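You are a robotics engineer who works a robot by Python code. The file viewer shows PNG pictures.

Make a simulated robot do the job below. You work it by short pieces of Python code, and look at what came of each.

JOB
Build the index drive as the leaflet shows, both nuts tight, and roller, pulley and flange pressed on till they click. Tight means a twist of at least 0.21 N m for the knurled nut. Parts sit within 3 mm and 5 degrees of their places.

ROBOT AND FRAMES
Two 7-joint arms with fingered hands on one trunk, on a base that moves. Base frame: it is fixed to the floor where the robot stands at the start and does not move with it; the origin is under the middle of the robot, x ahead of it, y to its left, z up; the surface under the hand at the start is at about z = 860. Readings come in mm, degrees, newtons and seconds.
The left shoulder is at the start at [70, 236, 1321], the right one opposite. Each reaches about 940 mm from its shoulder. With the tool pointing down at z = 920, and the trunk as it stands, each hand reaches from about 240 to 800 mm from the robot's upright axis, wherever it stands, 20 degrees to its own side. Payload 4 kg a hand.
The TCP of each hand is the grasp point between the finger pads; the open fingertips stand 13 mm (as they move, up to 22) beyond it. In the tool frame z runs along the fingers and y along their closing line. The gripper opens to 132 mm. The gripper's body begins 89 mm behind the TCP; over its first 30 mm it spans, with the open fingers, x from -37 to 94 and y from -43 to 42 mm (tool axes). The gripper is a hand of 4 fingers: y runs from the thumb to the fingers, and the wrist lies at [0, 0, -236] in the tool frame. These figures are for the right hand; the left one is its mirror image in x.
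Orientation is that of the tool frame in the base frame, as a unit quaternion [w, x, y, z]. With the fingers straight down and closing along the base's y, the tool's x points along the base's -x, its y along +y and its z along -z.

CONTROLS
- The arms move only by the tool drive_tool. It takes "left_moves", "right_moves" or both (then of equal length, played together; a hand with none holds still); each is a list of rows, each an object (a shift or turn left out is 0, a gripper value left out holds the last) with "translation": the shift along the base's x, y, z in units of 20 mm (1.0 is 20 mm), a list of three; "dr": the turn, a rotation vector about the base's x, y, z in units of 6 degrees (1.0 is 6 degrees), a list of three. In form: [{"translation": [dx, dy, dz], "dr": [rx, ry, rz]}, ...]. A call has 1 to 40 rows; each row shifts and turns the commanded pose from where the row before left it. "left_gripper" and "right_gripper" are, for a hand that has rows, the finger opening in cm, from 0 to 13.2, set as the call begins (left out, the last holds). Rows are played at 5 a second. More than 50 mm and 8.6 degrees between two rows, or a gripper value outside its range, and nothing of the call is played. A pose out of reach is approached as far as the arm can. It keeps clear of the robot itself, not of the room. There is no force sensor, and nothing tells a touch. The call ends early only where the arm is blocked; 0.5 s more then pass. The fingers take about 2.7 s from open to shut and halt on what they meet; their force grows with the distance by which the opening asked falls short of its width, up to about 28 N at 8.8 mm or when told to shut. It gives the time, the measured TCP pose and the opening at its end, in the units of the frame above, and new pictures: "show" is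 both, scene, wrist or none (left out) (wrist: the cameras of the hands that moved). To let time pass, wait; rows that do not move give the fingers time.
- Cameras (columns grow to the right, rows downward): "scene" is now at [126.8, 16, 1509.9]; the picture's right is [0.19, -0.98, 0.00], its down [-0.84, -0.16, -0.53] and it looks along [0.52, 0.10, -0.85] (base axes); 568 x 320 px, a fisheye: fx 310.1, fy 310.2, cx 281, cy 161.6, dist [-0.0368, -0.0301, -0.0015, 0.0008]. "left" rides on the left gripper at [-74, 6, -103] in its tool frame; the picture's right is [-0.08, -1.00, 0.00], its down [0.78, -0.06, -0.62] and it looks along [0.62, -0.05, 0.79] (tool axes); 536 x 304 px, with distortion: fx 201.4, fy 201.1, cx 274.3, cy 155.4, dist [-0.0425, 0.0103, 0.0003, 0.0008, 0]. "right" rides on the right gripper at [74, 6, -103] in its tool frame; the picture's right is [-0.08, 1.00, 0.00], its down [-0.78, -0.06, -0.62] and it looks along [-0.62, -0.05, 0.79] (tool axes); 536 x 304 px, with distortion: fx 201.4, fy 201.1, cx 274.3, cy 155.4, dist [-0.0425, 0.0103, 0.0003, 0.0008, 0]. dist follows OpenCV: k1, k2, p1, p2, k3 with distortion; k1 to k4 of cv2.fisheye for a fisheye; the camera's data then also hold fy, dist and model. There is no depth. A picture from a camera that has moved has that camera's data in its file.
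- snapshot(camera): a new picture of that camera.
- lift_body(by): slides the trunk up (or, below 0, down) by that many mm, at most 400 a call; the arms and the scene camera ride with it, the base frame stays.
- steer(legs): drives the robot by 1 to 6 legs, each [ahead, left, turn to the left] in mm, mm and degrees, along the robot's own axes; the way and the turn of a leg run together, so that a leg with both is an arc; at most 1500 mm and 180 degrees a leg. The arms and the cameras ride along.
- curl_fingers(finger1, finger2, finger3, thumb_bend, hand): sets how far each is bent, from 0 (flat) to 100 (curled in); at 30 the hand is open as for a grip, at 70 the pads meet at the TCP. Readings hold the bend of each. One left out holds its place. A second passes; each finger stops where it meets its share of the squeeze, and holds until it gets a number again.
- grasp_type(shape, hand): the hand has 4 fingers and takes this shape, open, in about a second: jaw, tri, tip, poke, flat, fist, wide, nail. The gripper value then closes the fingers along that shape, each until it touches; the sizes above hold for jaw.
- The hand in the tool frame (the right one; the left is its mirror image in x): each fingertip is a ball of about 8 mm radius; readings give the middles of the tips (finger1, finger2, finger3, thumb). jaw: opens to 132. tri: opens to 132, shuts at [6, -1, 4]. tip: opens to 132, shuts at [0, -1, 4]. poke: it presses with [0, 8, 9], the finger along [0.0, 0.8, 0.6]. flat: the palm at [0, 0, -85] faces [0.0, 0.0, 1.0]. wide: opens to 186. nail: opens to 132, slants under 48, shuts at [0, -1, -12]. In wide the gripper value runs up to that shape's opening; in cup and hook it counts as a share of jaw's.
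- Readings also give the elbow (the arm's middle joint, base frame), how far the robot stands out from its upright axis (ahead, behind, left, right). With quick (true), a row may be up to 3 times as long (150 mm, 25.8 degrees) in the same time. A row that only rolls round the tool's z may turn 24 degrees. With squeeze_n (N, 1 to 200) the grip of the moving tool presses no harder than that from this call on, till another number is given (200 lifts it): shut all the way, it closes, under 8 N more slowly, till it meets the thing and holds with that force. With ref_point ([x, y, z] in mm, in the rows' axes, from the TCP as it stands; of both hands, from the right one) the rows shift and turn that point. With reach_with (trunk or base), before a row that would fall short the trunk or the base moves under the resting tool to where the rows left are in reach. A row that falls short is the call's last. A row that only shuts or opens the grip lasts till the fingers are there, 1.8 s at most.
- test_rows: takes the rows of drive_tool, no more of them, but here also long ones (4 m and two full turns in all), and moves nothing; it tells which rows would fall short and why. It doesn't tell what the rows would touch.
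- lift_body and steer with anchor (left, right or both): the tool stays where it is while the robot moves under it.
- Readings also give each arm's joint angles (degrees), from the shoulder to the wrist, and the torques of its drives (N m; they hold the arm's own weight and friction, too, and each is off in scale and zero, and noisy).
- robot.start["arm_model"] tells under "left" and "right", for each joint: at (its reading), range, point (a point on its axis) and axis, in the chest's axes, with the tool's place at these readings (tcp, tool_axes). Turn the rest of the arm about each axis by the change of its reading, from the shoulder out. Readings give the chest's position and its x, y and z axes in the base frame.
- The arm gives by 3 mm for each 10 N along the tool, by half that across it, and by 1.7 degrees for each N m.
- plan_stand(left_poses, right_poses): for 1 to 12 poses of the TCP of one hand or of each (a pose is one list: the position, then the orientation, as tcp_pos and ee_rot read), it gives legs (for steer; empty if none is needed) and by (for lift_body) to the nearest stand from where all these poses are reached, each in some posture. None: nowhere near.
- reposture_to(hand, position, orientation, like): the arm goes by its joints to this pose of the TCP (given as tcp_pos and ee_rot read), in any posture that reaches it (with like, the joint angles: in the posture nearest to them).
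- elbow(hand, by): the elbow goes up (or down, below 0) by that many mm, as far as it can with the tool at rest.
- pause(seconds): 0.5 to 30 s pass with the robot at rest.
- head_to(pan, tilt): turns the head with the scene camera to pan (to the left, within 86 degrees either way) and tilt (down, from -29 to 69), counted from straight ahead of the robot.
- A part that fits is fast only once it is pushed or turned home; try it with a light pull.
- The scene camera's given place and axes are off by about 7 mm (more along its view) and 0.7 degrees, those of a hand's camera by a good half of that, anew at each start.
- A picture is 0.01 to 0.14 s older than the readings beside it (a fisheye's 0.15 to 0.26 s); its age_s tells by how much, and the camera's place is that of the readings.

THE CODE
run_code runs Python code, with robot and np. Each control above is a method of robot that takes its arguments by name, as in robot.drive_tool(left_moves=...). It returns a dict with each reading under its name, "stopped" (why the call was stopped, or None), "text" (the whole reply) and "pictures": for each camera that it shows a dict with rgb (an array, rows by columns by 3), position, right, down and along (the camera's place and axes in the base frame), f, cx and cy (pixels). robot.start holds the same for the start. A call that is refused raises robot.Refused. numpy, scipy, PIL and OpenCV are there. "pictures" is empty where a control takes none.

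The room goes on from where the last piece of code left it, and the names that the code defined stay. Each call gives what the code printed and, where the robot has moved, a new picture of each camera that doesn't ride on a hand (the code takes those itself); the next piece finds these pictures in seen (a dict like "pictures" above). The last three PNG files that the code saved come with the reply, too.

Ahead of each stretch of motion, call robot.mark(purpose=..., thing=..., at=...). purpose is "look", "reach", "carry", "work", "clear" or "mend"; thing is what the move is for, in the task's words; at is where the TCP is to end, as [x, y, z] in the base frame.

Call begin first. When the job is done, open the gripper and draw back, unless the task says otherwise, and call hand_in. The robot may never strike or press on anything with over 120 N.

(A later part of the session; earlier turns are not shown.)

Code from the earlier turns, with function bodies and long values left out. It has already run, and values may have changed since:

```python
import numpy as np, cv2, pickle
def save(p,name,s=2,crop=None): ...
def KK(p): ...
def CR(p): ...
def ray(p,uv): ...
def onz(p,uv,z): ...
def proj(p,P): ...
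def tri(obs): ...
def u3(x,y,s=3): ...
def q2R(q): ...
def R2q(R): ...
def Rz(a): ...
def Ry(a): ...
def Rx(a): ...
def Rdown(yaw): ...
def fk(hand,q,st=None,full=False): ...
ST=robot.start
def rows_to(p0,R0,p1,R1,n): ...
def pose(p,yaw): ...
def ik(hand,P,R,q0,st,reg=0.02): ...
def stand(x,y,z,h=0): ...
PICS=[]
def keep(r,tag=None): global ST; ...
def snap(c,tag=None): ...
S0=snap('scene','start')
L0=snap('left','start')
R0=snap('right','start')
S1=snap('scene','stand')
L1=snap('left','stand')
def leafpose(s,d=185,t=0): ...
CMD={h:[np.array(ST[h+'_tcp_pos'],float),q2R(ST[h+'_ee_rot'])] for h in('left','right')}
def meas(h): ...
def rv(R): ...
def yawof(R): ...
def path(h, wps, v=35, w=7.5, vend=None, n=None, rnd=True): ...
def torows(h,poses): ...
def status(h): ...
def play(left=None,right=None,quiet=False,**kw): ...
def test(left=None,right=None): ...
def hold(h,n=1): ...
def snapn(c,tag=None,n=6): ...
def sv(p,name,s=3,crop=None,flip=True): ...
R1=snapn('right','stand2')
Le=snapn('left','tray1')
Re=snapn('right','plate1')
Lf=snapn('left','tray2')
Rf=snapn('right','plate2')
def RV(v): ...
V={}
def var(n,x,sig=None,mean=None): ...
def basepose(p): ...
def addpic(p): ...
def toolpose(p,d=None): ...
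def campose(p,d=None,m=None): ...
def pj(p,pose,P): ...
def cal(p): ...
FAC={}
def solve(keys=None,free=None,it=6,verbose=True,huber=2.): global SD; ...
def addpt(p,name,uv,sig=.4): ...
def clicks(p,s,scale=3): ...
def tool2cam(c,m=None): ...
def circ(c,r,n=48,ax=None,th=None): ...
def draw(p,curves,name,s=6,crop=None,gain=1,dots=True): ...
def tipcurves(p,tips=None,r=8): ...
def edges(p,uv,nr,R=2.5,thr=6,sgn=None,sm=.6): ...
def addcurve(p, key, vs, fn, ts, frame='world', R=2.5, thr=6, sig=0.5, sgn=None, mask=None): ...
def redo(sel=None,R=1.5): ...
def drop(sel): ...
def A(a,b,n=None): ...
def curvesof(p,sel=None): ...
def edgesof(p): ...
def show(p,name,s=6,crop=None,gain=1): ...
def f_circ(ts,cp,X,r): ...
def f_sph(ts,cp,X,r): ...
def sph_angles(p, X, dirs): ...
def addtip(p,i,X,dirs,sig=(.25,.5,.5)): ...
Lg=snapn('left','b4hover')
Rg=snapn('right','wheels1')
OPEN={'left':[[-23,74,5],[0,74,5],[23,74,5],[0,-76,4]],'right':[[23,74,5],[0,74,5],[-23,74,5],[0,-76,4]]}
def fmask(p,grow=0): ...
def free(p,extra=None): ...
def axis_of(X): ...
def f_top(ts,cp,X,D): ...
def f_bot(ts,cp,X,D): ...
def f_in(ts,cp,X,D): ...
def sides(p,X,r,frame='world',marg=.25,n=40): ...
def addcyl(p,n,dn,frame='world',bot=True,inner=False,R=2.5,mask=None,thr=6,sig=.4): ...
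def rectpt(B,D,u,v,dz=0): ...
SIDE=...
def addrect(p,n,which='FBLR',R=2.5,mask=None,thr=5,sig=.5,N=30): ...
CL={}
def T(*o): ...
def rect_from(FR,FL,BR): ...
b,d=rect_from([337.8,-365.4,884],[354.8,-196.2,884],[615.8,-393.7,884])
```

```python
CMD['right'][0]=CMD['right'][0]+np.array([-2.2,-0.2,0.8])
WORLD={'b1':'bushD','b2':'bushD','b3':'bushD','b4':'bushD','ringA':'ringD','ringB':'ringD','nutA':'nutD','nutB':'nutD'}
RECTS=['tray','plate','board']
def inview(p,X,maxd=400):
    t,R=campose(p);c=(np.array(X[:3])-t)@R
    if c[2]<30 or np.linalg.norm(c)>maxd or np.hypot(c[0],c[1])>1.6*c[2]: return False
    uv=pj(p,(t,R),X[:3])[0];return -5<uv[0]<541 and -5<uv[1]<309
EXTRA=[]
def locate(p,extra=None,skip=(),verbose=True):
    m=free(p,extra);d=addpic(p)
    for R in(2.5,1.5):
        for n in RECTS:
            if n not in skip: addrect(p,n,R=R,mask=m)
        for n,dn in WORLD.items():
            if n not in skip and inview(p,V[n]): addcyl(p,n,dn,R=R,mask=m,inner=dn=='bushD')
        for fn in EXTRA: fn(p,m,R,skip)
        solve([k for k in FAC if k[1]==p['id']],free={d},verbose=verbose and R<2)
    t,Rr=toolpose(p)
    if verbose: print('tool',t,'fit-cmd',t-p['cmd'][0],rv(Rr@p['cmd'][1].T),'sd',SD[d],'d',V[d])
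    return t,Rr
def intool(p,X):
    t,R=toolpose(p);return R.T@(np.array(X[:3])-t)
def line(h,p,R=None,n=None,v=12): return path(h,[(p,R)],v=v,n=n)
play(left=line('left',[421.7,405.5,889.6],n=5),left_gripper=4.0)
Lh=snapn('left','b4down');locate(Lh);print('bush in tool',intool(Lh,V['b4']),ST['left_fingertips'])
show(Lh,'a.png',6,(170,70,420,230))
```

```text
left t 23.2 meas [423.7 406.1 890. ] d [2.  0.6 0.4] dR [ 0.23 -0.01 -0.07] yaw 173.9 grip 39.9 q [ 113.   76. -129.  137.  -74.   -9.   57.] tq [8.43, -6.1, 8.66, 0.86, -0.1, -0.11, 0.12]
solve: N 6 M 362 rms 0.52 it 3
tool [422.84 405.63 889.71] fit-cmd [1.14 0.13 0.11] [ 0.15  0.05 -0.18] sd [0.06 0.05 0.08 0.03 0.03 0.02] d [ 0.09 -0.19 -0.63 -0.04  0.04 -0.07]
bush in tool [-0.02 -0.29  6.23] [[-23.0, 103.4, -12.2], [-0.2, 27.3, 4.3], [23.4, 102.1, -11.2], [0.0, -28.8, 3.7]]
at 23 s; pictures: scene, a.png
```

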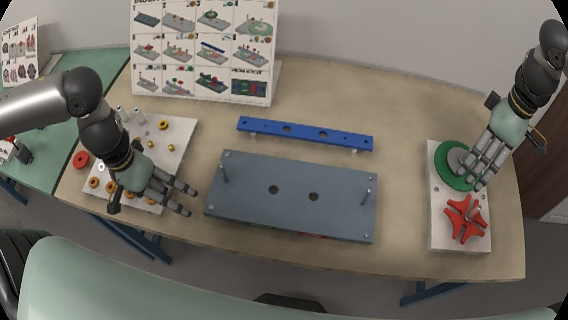

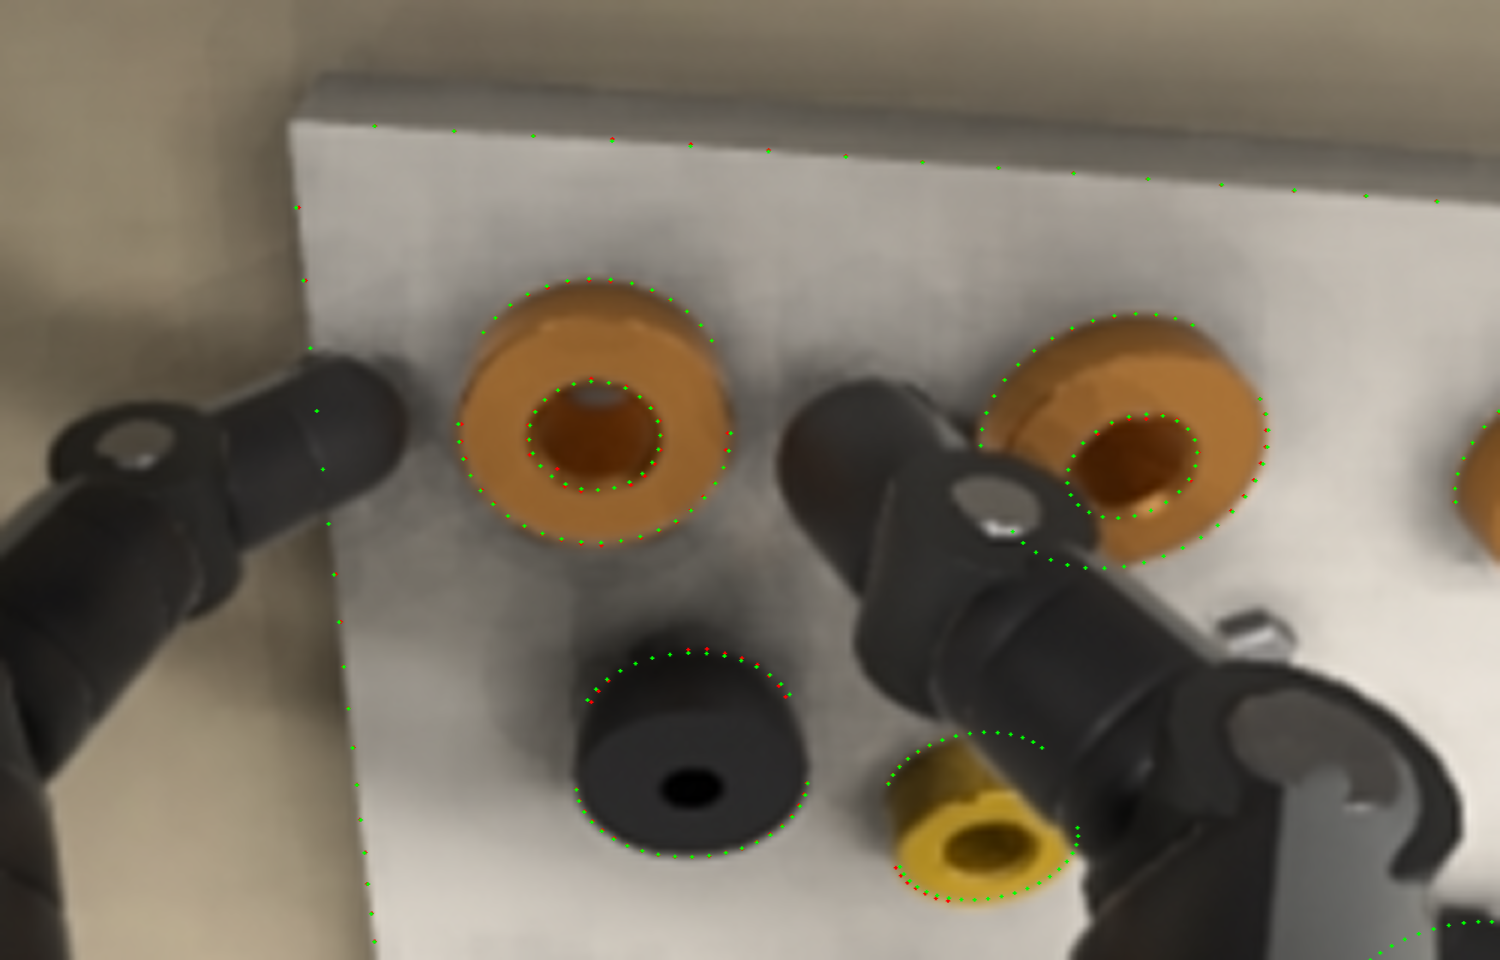

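```python
def rel(h,d,n=None,v=12,R=None): return line(h,CMD[h][0]+np.array(d,float),R,n=n,v=v)
play(left=rel('left',[0,0,-1.4],n=1))
play(left=hold('left'),left_gripper=0,squeeze_n=8)
print(ST['left_fingertips'],ST['left_bend'])
Li=snapn('left','b4grip');locate(Li,skip=['b4']);print('bush in tool',intool(Li,V['b4']))
draw(Li,[pj(Li,campose(Li),f_top(A(0,360),0,V['b4'],V['bushD'])),pj(Li,campose(Li),f_in(A(0,360),0,V['b4'],V['bushD']))]+tipcurves(Li),'a.png',8,(190,90,360,200),1.2)
```

```text
left t 23.6 meas [423.6 406.  889.9] d [1.9 0.5 1.7] dR [ 0.22 -0.13 -0.19] yaw 173.8 grip 39.9 q [ 113.   76. -129.  137.  -74.   -9.   58.] tq [6.51, -5.9, 7.51, 1.39, -0.05, 0.32, 0.14]
left t 24.3 meas [422.4 405.1 890.3] d [ 0.7 -0.4  2.1] dR [ 0.23 -0.01 -0.07] yaw 173.9 grip 31.2 q [ 113.   76. -129.  137.  -74.   -9.   58.] tq [7.4, -7.11, 7.82, 1.51, 0.28, 0.28, 0.15]
[[-23.0, 103.4, -12.2], [-0.4, 22.6, 4.7], [23.4, 102.1, -11.2], [-0.8, -25.9, 3.4]] [1.0, 61.0, 1.0, 61.0]
solve: N 6 M 301 rms 0.52 it 3
tool [422.33 406.32 889.78] fit-cmd [0.63 0.82 1.58] [ 0.36 -0.09 -0.13] sd [0.07 0.07 0.09 0.03 0.03 0.03] d [ 0.71  0.98 -1.26  0.06 -0.01 -0.06]
bush in tool [0.54 0.37 6.29]
at 24 s; pictures: scene, a.png
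```

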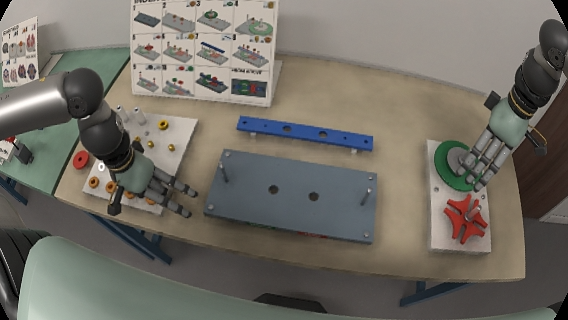

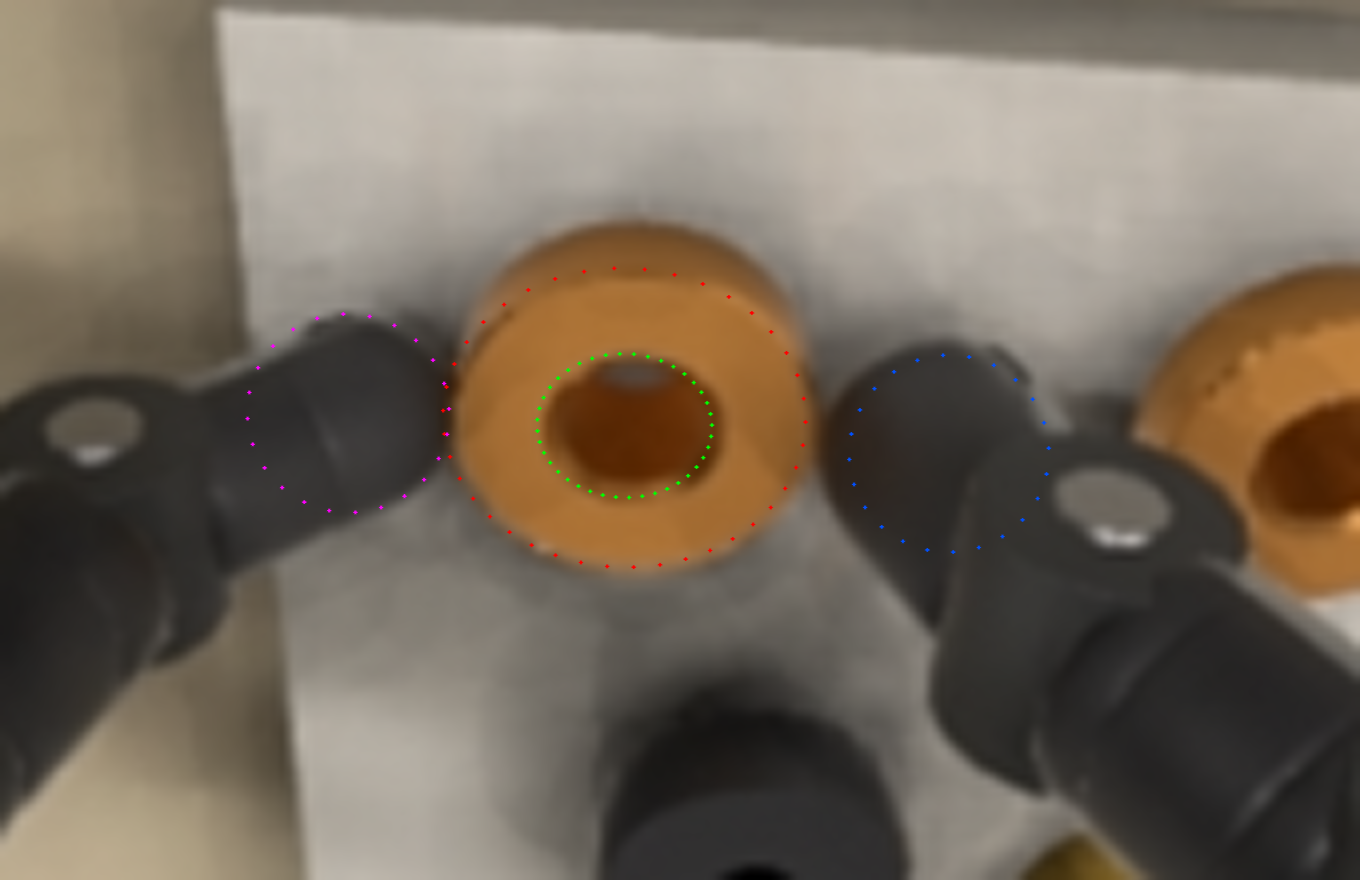

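```python
def steps(h,ds,R=None):
    p=CMD[h][0].copy();out=[]
    for d in ds: p=p+np.array(d if np.ndim(d) else [0,0,d],float);out.append((p.copy(),CMD[h][1].copy()))
    return out
robot.mark(purpose='carry',thing='first bush to the left hole of the base plate',at=[470.6,141.8,894])
del WORLD['b4']
play(left=steps('left',[3,6,9,12,10]))
print(ST['left_fingertips'])
Lj=snapn('left','b4lift');sv(Lj,'a.png',8,(190,70,360,200))
```

```text
left t 25.9 meas [422.4 407.6 929.2] d [0.7 2.1 1. ] dR [0.01 0.11 0.04] yaw 174.0 grip 8.7 q [ 118.   78. -125.  140.  -80.   -2.   60.] tq [7.46, -8.62, 8.67, -0.65, -0.01, -0.03, 0.14]
[[-22.9, 101.2, -10.6], [0.6, 9.7, 4.7], [22.5, 101.2, -11.0], [0.2, -13.8, 3.6]]
at 26 s; pictures: scene, a.png
```

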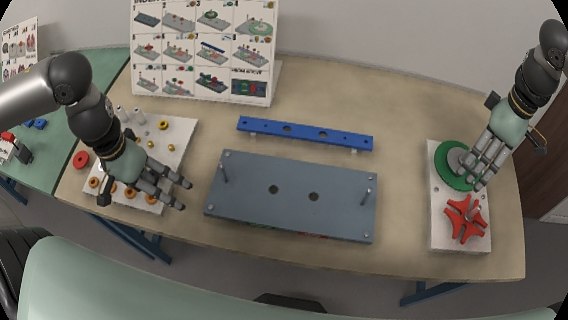

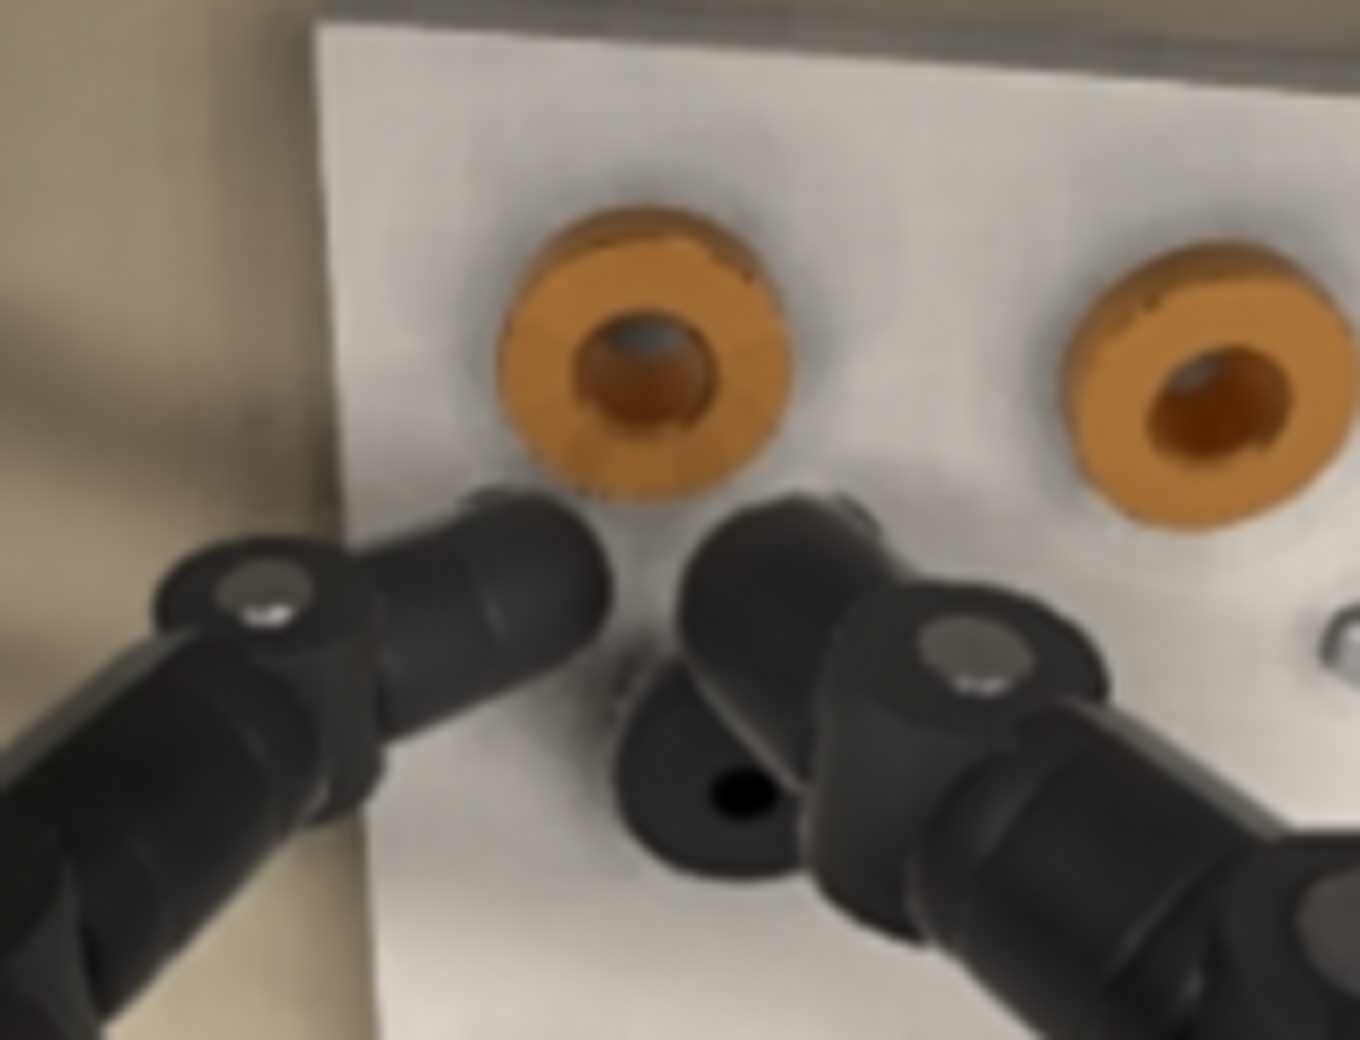

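```python
WORLD['b4']='bushD'
robot.mark(purpose='mend',thing='first bush: grip anew with the nails',at=[422.8,405.6,882])
r=robot.grasp_type(shape='nail',hand='left');keep(r);print(ST['left_fingertips'],ST['left_bend'],ST['left_grip_width'])
play(left=line('left',[421.7,405.3,905],n=6),left_gripper=4.0,squeeze_n=200)
print(ST['left_fingertips'],ST['left_bend'])
Lk=snapn('left','b4nail');locate(Lk,skip=['b4']);print(intool(Lk,V['b4']))
draw(Lk,[pj(Lk,campose(Lk),f_top(A(0,360),0,V['b4'],V['bushD']))]+tipcurves(Lk),'a.png',8,(170,80,390,230),1.4)
Sk=snapn('scene');sv(Sk,'b.png',10,(90,130,220,230))
```

```text
[[-22.9, 101.2, -10.6], [-0.3, 69.4, 8.5], [22.4, 102.1, -12.0], [0.3, -69.7, 5.7]] [2.0, 33.0, 0.0, 32.0] 132.0
left t 28.6 meas [421.6 406.1 904.7] d [-0.1  0.8 -0.3] dR [0.01 0.11 0.04] yaw 174.0 grip 54.2 q [ 117.   76. -130.  138.  -76.   -6.   59.] tq [8.13, -7.29, 9.3, 0.2, -0.12, -0.05, 0.11]
[[-22.9, 101.2, -10.6], [-0.3, 31.0, -9.7], [22.4, 102.1, -12.0], [0.2, -39.8, -2.0]] [2.0, 60.0, 0.0, 42.0]
solve: N 6 M 289 rms 0.50 it 4
tool [421.94 405.82 904.64] fit-cmd [ 0.24  0.52 -0.36] [ 0.11  0.03 -0.16] sd [0.07 0.07 0.12 0.03 0.04 0.03] d [ 0.44 -0.36 -0.58  0.08 -0.09 -0.14]
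[ 0.9  -0.17 21.16]
at 29 s; pictures: scene, a.png, b.png
```

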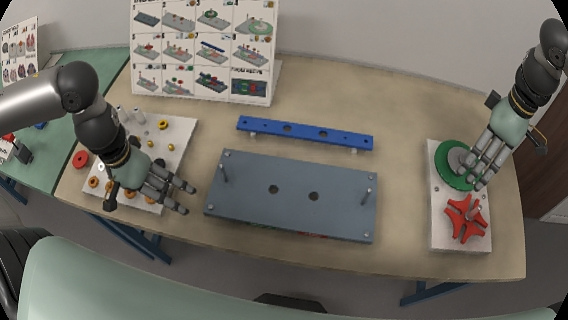

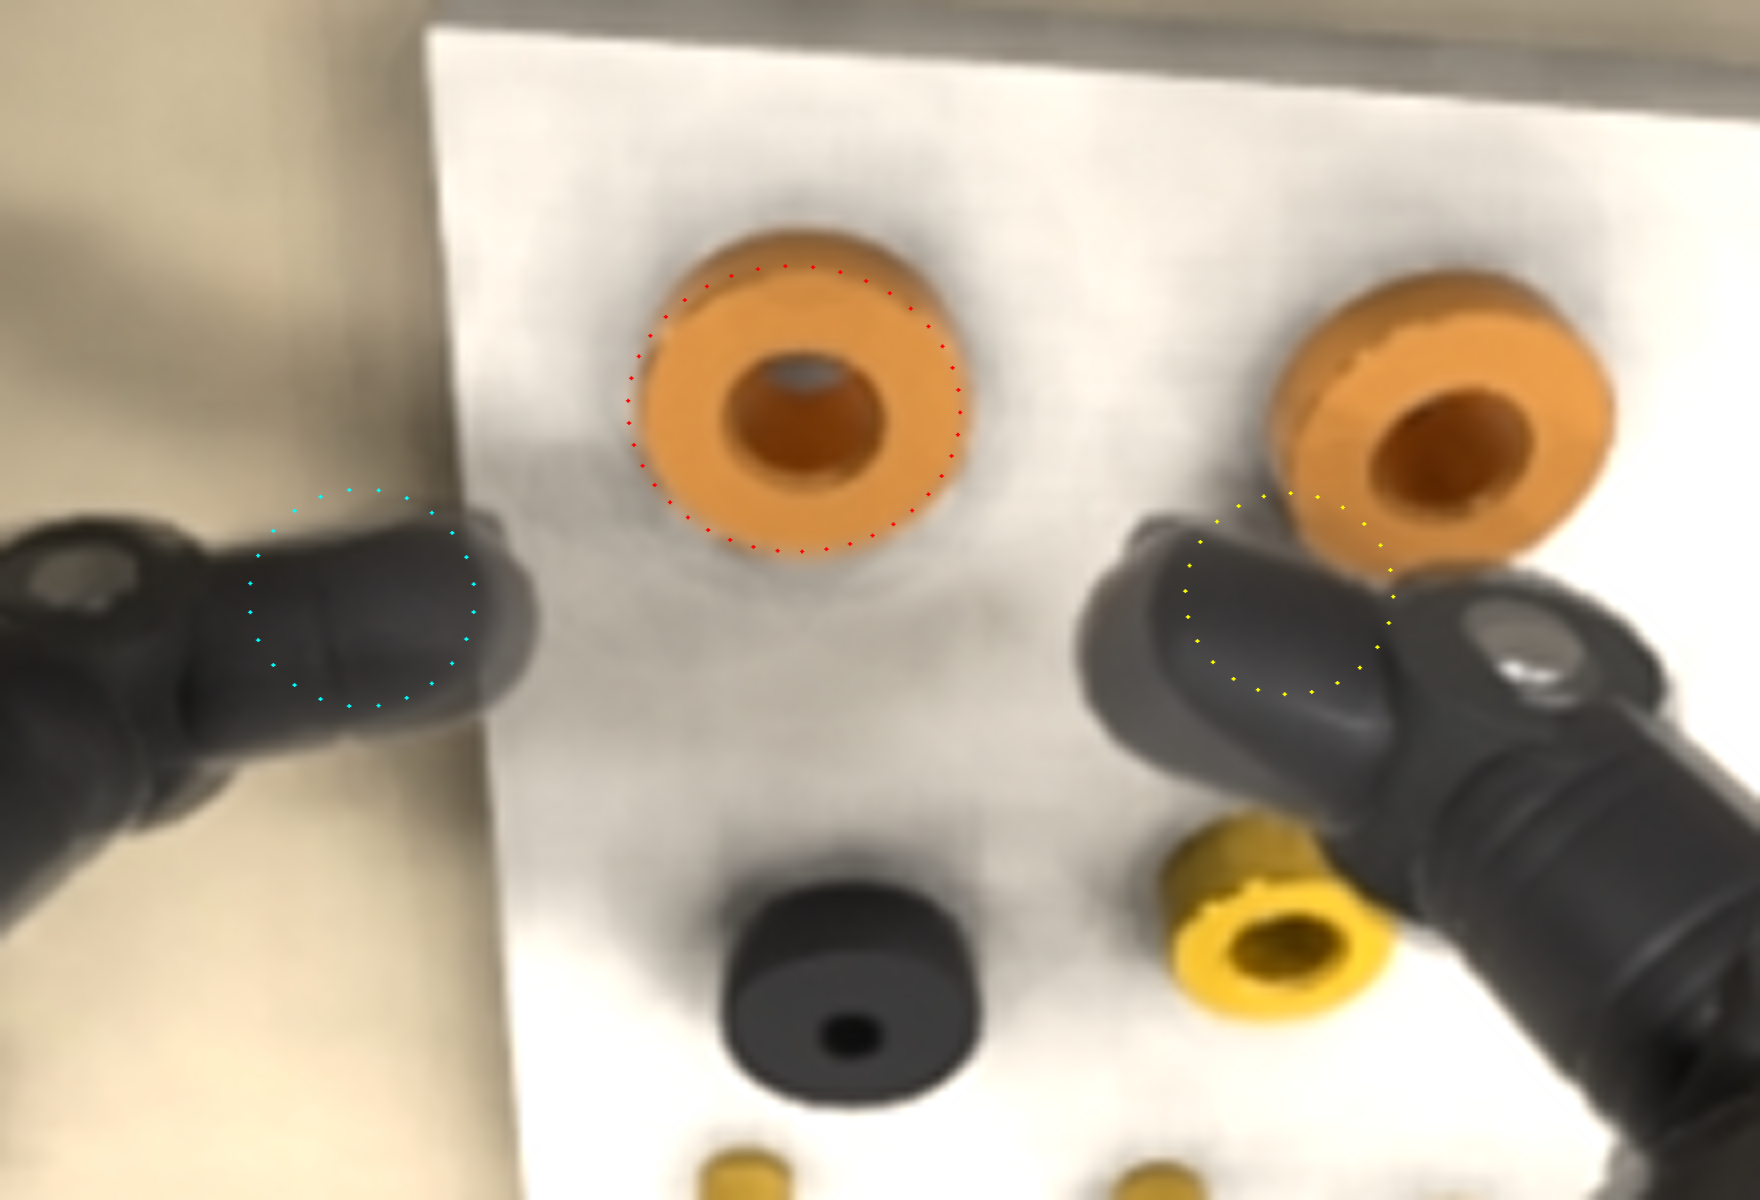

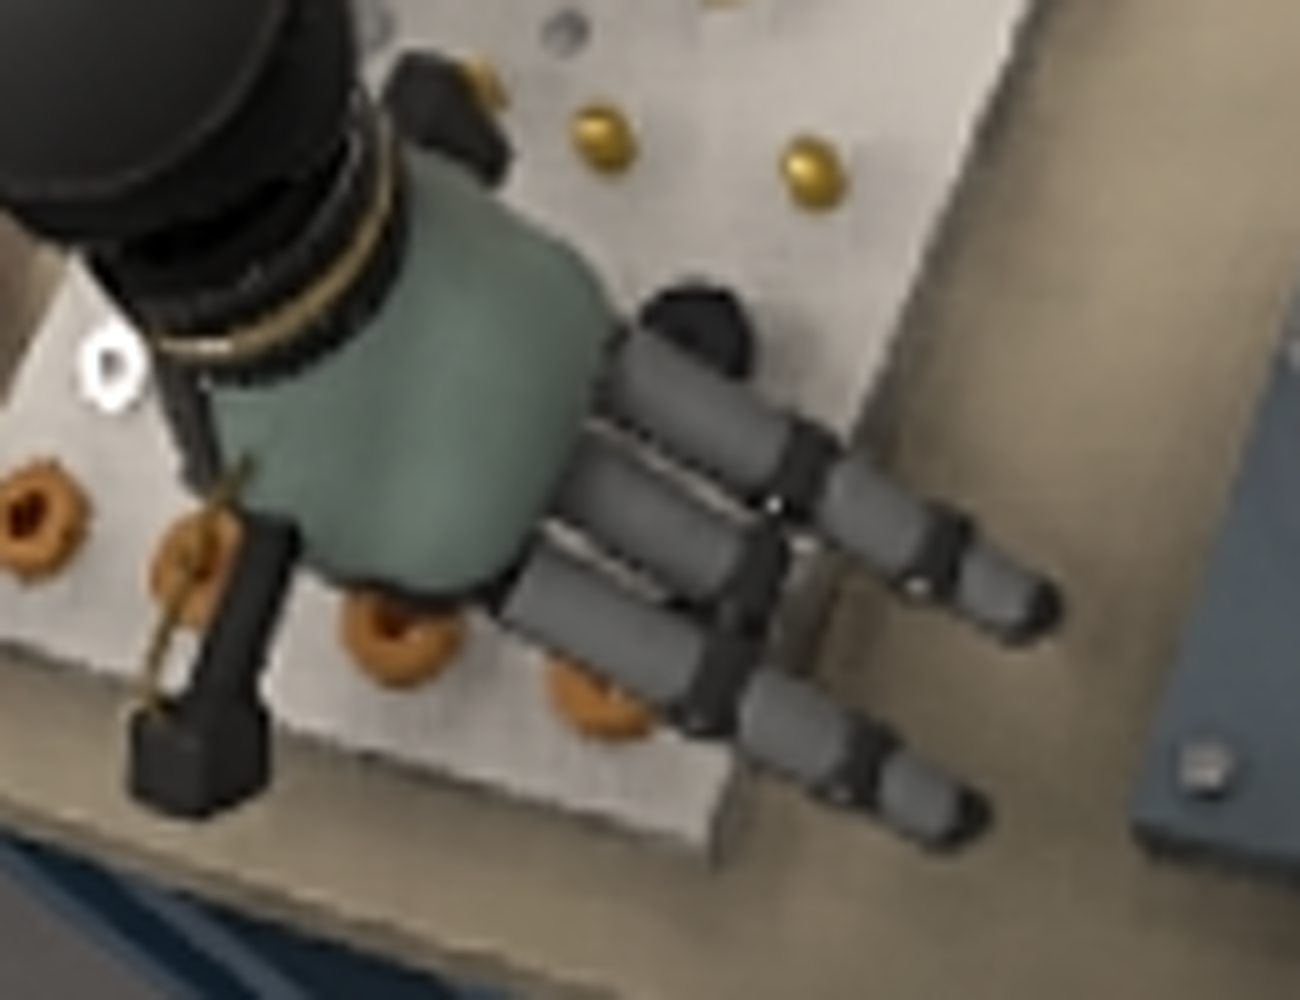

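```python
Lk=snapn('left','b4nail',n=12);locate(Lk,skip=['b4'])
t=robot.test_rows(left_moves=[{'translation':[0,0,0]}]);print(t['text'],t.keys())
def gam(p,g=.55): 
    q=dict(p);q['rgb']=255*(np.clip(p['rgb'],0,255)/255)**g;return q
draw(gam(Lk),[],'a.png',10,(170,110,360,200))
draw(gam(Lh),[],'b.png',10,(170,110,360,200))
draw(gam(Lj),[],'c.png',10,(190,110,380,200))
```

```text
solve: N 6 M 291 rms 0.50 it 4
tool [421.95 405.82 904.67] fit-cmd [ 0.25  0.52 -0.33] [ 0.11  0.04 -0.16] sd [0.07 0.07 0.12 0.03 0.04 0.03] d [ 0.4  -0.36 -0.61  0.08 -0.08 -0.14]
every row is in reach
left fingertips at the last pose, as now bent (base frame): [[388.0, 309.0, 914.0], [419.0, 380.0, 917.0], [434.0, 301.0, 917.0], [425.0, 436.0, 915.0]] dict_keys(['stopped', 'text', 'every row is in reach', 'left fingertips at the last pose, as now bent (base frame)', 'pictures'])
at 29 s; pictures: scene, a.png, b.png, c.png
```

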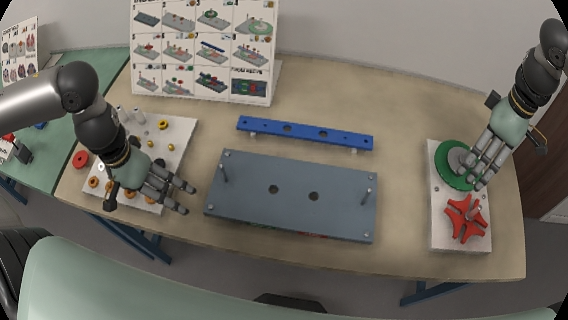

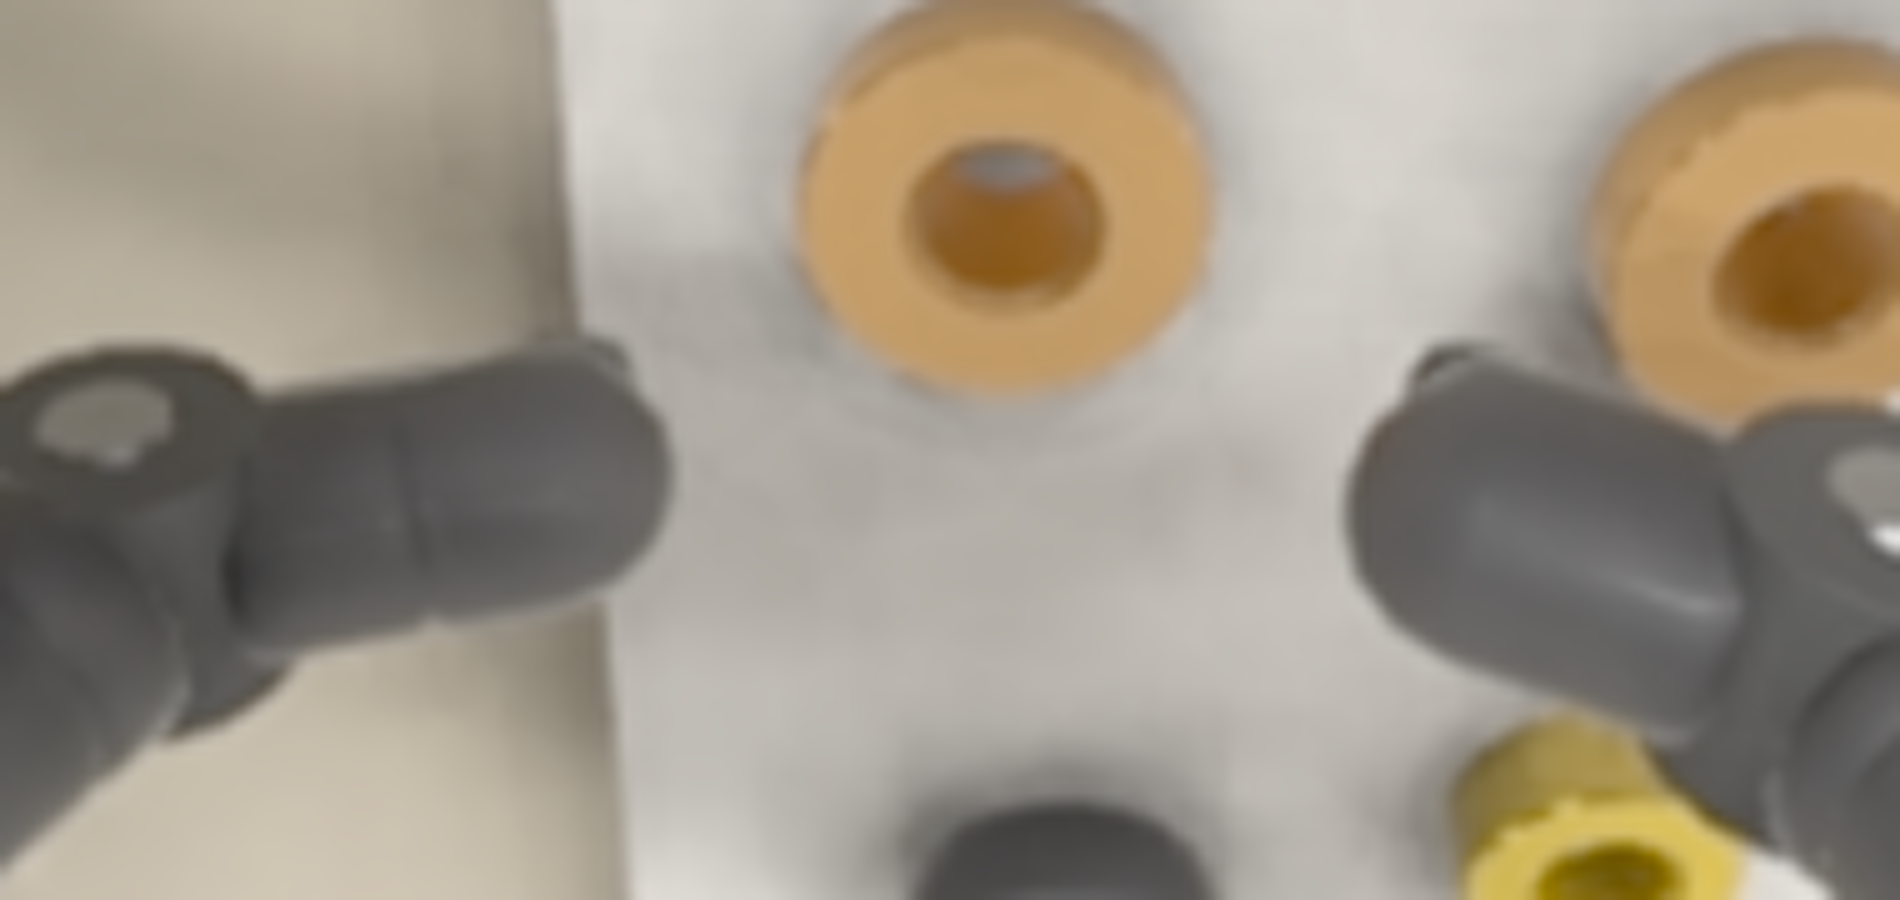

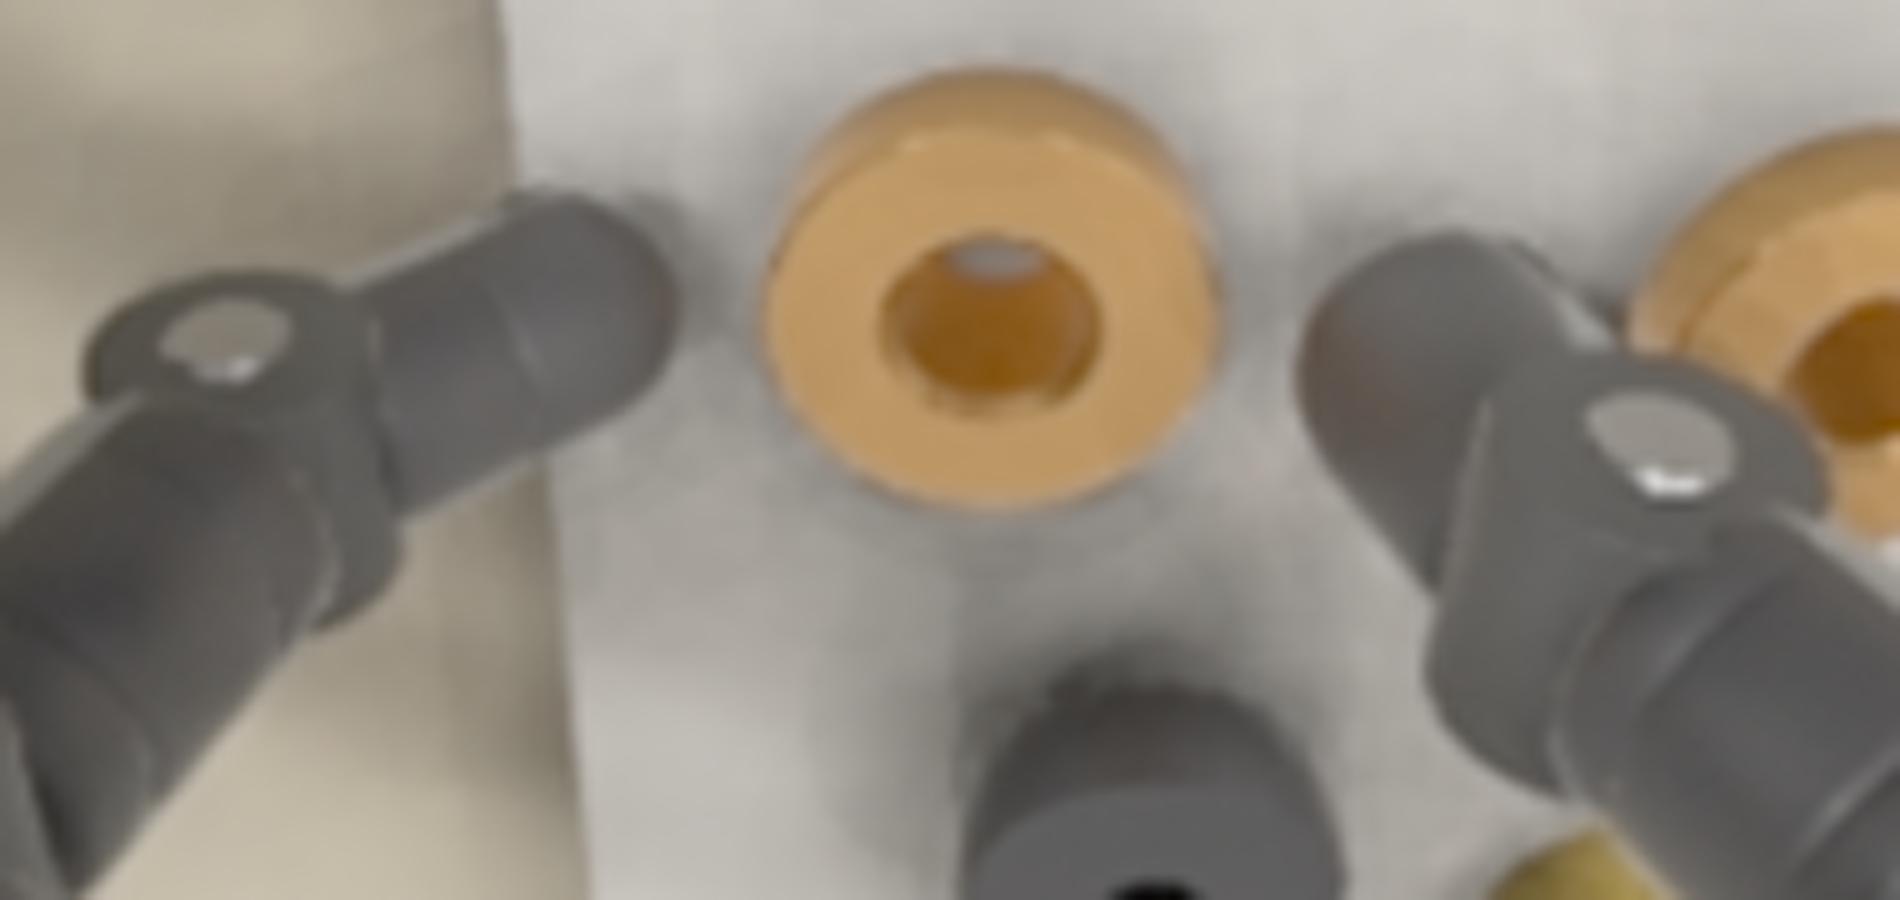

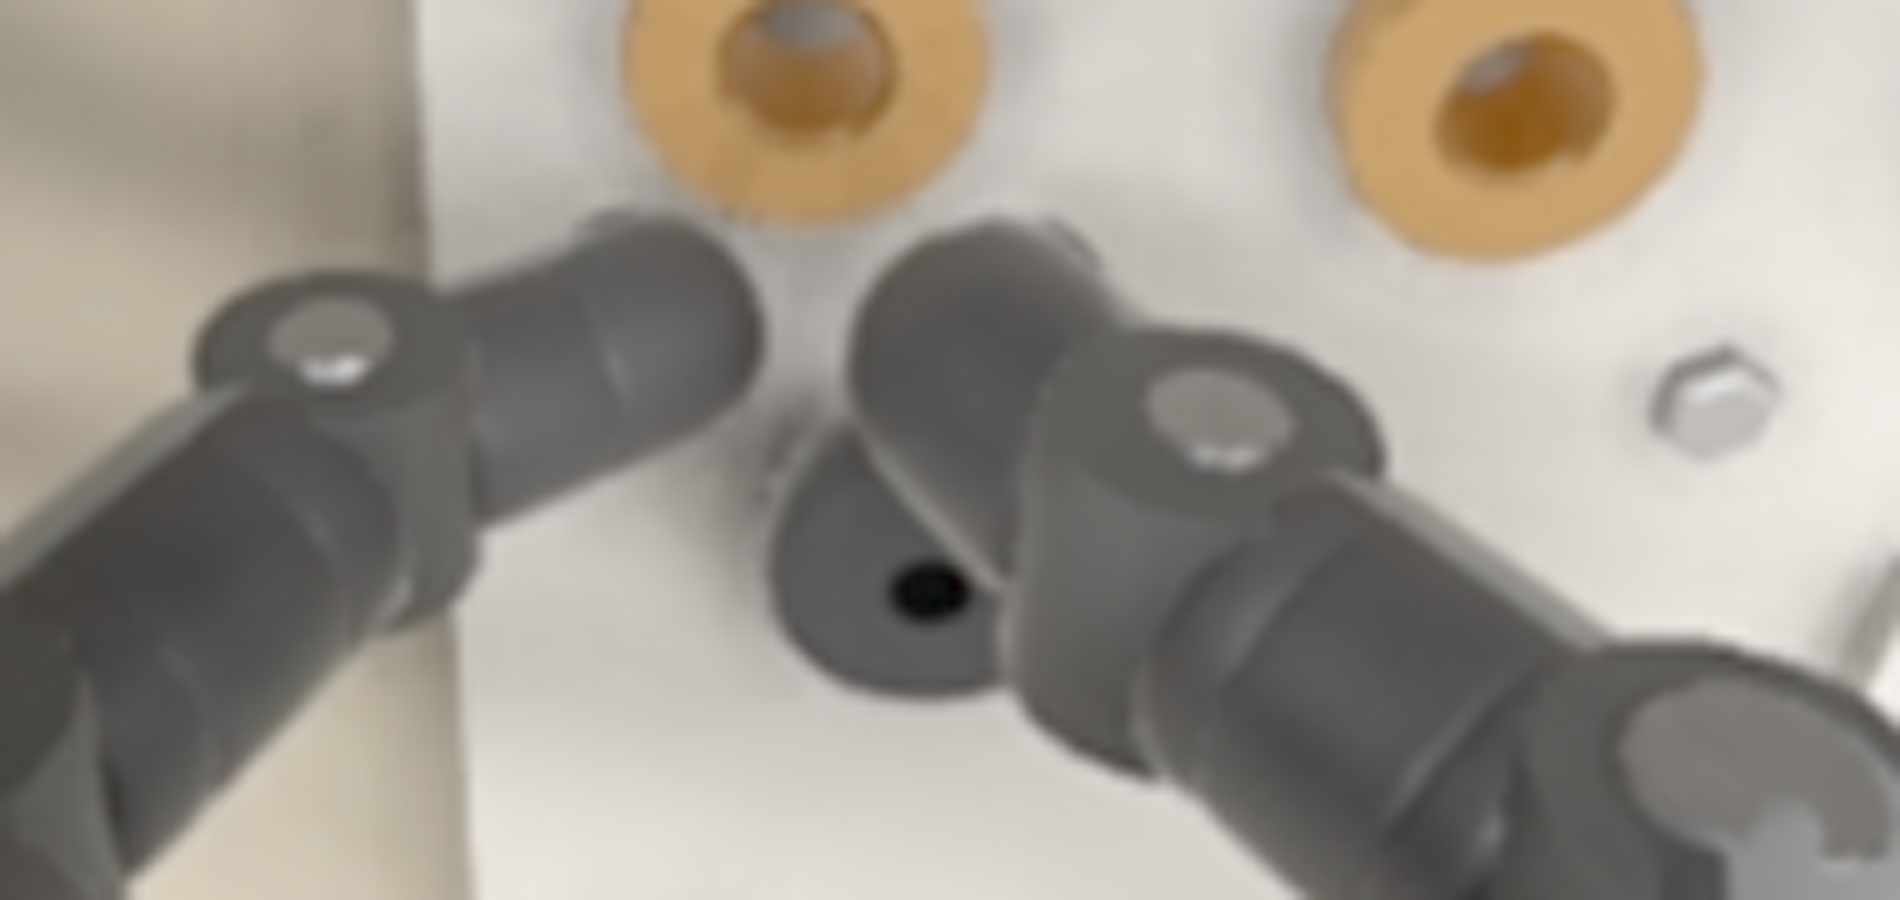

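```python
def fittip(p,i,X,dirs,sig=(.15,1.5,1.5)):
    n='tip%d_%d'%(p['id'],i);var(n,X,sig)
    for R in(4,2):
        addcurve(p,'s:'+n,[n,'rt' if i==3 else 'rf'],f_sph,sph_angles(p,V[n],dirs),'tool',R=R,sgn=1,thr=6,sig=.5)
        solve([('cv',p['id'],'s:'+n)],free={n},verbose=False)
    x=V[n].copy();drop(lambda k:k==(p['id'],'s:'+n));return x
print('nail40',fittip(Lk,1,[0,26,-12],(-25,90)),fittip(Lk,3,[0,-30,-11],(95,215)))
print('tip40',fittip(Lh,1,[0,27.3,4.3],(-70,50)),fittip(Lh,3,[0,-28.8,3.7],(150,280)))
print('tipgrip',fittip(Li,1,[0,22.6,4.7],(-75,55)),fittip(Li,3,[0,-25,3.4],(150,280)))
print('tip8',fittip(Lj,1,[0,9.7,4.7],(-50,50)),fittip(Lj,3,[0,-13,3.6],(170,260)))
def tool_onplane(p,uv,axis,val):
    t,R=tool2cam(p['cam']);q=dict(p);q['position']=t;q['right'],q['down'],q['along']=R.T
    d=ray(q,uv)[0];return t+d*(val-t[axis])/d[axis]
def uvc(x,y,s,crop): return ((x+.5)/s-.5+crop[0],(y+.5)/s-.5+crop[1])
for nm,p,xy,cr in[('nail f',Lk,(622,355),(170,110)),('nail f low',Lk,(595,338),(170,110)),('nail t',Lk,(1412,370),(170,110)),('nail t low',Lk,(1450,345),(170,110)),('tip f',Lj,(625,212),(190,110)),('tip t',Lj,(1055,225),(190,110))]:
    print(nm,[tool_onplane(p,uvc(*xy,10,cr),0,x) for x in(-2,-4,-6)])
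```

```text
nail40 [ -0.01  25.75 -11.08] [ -0.01 -31.04 -10.35]
tip40 [-0.01 27.64  5.11] [ -0.01 -29.5    3.88]
tipgrip [ 0.   21.74  5.19] [ -0.01 -24.72   3.89]
tip8 [-0.    9.13  4.92] [  0.   -13.05   3.36]
nail f [array([-2.  , 22.35, -1.86]), array([-4.  , 21.79, -4.64]), array([-6.  , 21.23, -7.42])]
nail f low [array([-2.  , 24.29, -0.22]), array([-4.  , 23.67, -3.04]), array([-6.  , 23.06, -5.87])]
nail t [array([ -2.  , -27.19,   1.5 ]), array([ -4.  , -26.39,  -1.37]), array([ -6.  , -25.6 ,  -4.24])]
nail t low [array([ -2.  , -30.16,   4.6 ]), array([ -4.  , -29.28,   1.65]), array([ -6.  , -28.4 ,  -1.31])]
tip f [array([-2.  , 11.43, 16.33]), array([-4.  , 11.16, 13.05]), array([-6.  , 10.9 ,  9.77])]
tip t [array([ -2.  , -18.5 ,  18.12]), array([ -4.  , -17.94,  14.79]), array([ -6.  , -17.38,  11.47])]
at 29 s; pictures: none, as the robot has not moved
```

```python
def refit(n,dn,ps,new=None,frame='world',sig=3,**kw):
    # the part has moved: new variable fitted from the given pictures
    new=new or n
    if new!=n: var(new,V[n],sig)
    for R in(3,1.5):
        for p in ps: addcyl(p,new,dn,frame,R=R,**kw)
        solve([k for k in FAC if new in FAC[k][0]],free={new},verbose=False)
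    print(new,V[new],SD[new]);return V[new]
del WORLD['b4'];var('b4b',V['b4'],[3,3,.1]);refit('b4b','bushD',[Lk],inner=True);WORLD['b4b']='bushD'
Rb=Rdown(219)@Rx(2.5)
def tcp_for(X,R,pt): return np.array(X[:3],float)-R@np.array(pt,float)
P=tcp_for(V['b4b'],Rb,[0,-1.7,-10.7]);P[2]=876.0
off=np.array([.5,.4,-.1])
pl=path('left',[(P-off+[0,0,20],Rb),(P-off,Rb)],v=7,w=8)
print(len(pl))
if test(pl): play(pl)
print(ST['left_fingertips'])
Ll=snapn('left','b4nail2');locate(Ll);print(intool(Ll,V['b4b']))
show(gam(Ll)|{'id':Ll['id']},'a.png',8,(170,80,390,230))
```

```text
b4b [423.29 406.88 883.48] [0.1  0.07 0.1 ]
10
every row is in reach
left t 31.4 meas [424.6 404.  875.9] d [ 1.03 -1.52 -0.2 ] dR [-0.2   0.02  0.05] yaw -141.0 grip 39.5 q [ 110.   72. -130.  135.  -73.  -10.  104.] tq [8.76, -5.09, 8.68, 0.52, -0.09, -0.11, 0.11]
[[-24.1, 100.3, -10.6], [-0.6, 28.5, -11.4], [22.7, 99.3, -9.3], [0.7, -30.1, -12.1]]
solve: N 6 M 172 rms 0.61 it 4
tool [424.25 404.81 874.99] fit-cmd [ 0.69 -0.7  -1.11] [-0.    0.   -0.01] sd [0.09 0.1  0.15 0.06 0.06 0.04] d [ 0.44  0.41 -1.24  0.13  0.02 -0.03]
[ 0.55 -2.58 -8.39]
at 31 s; pictures: scene, a.png
```

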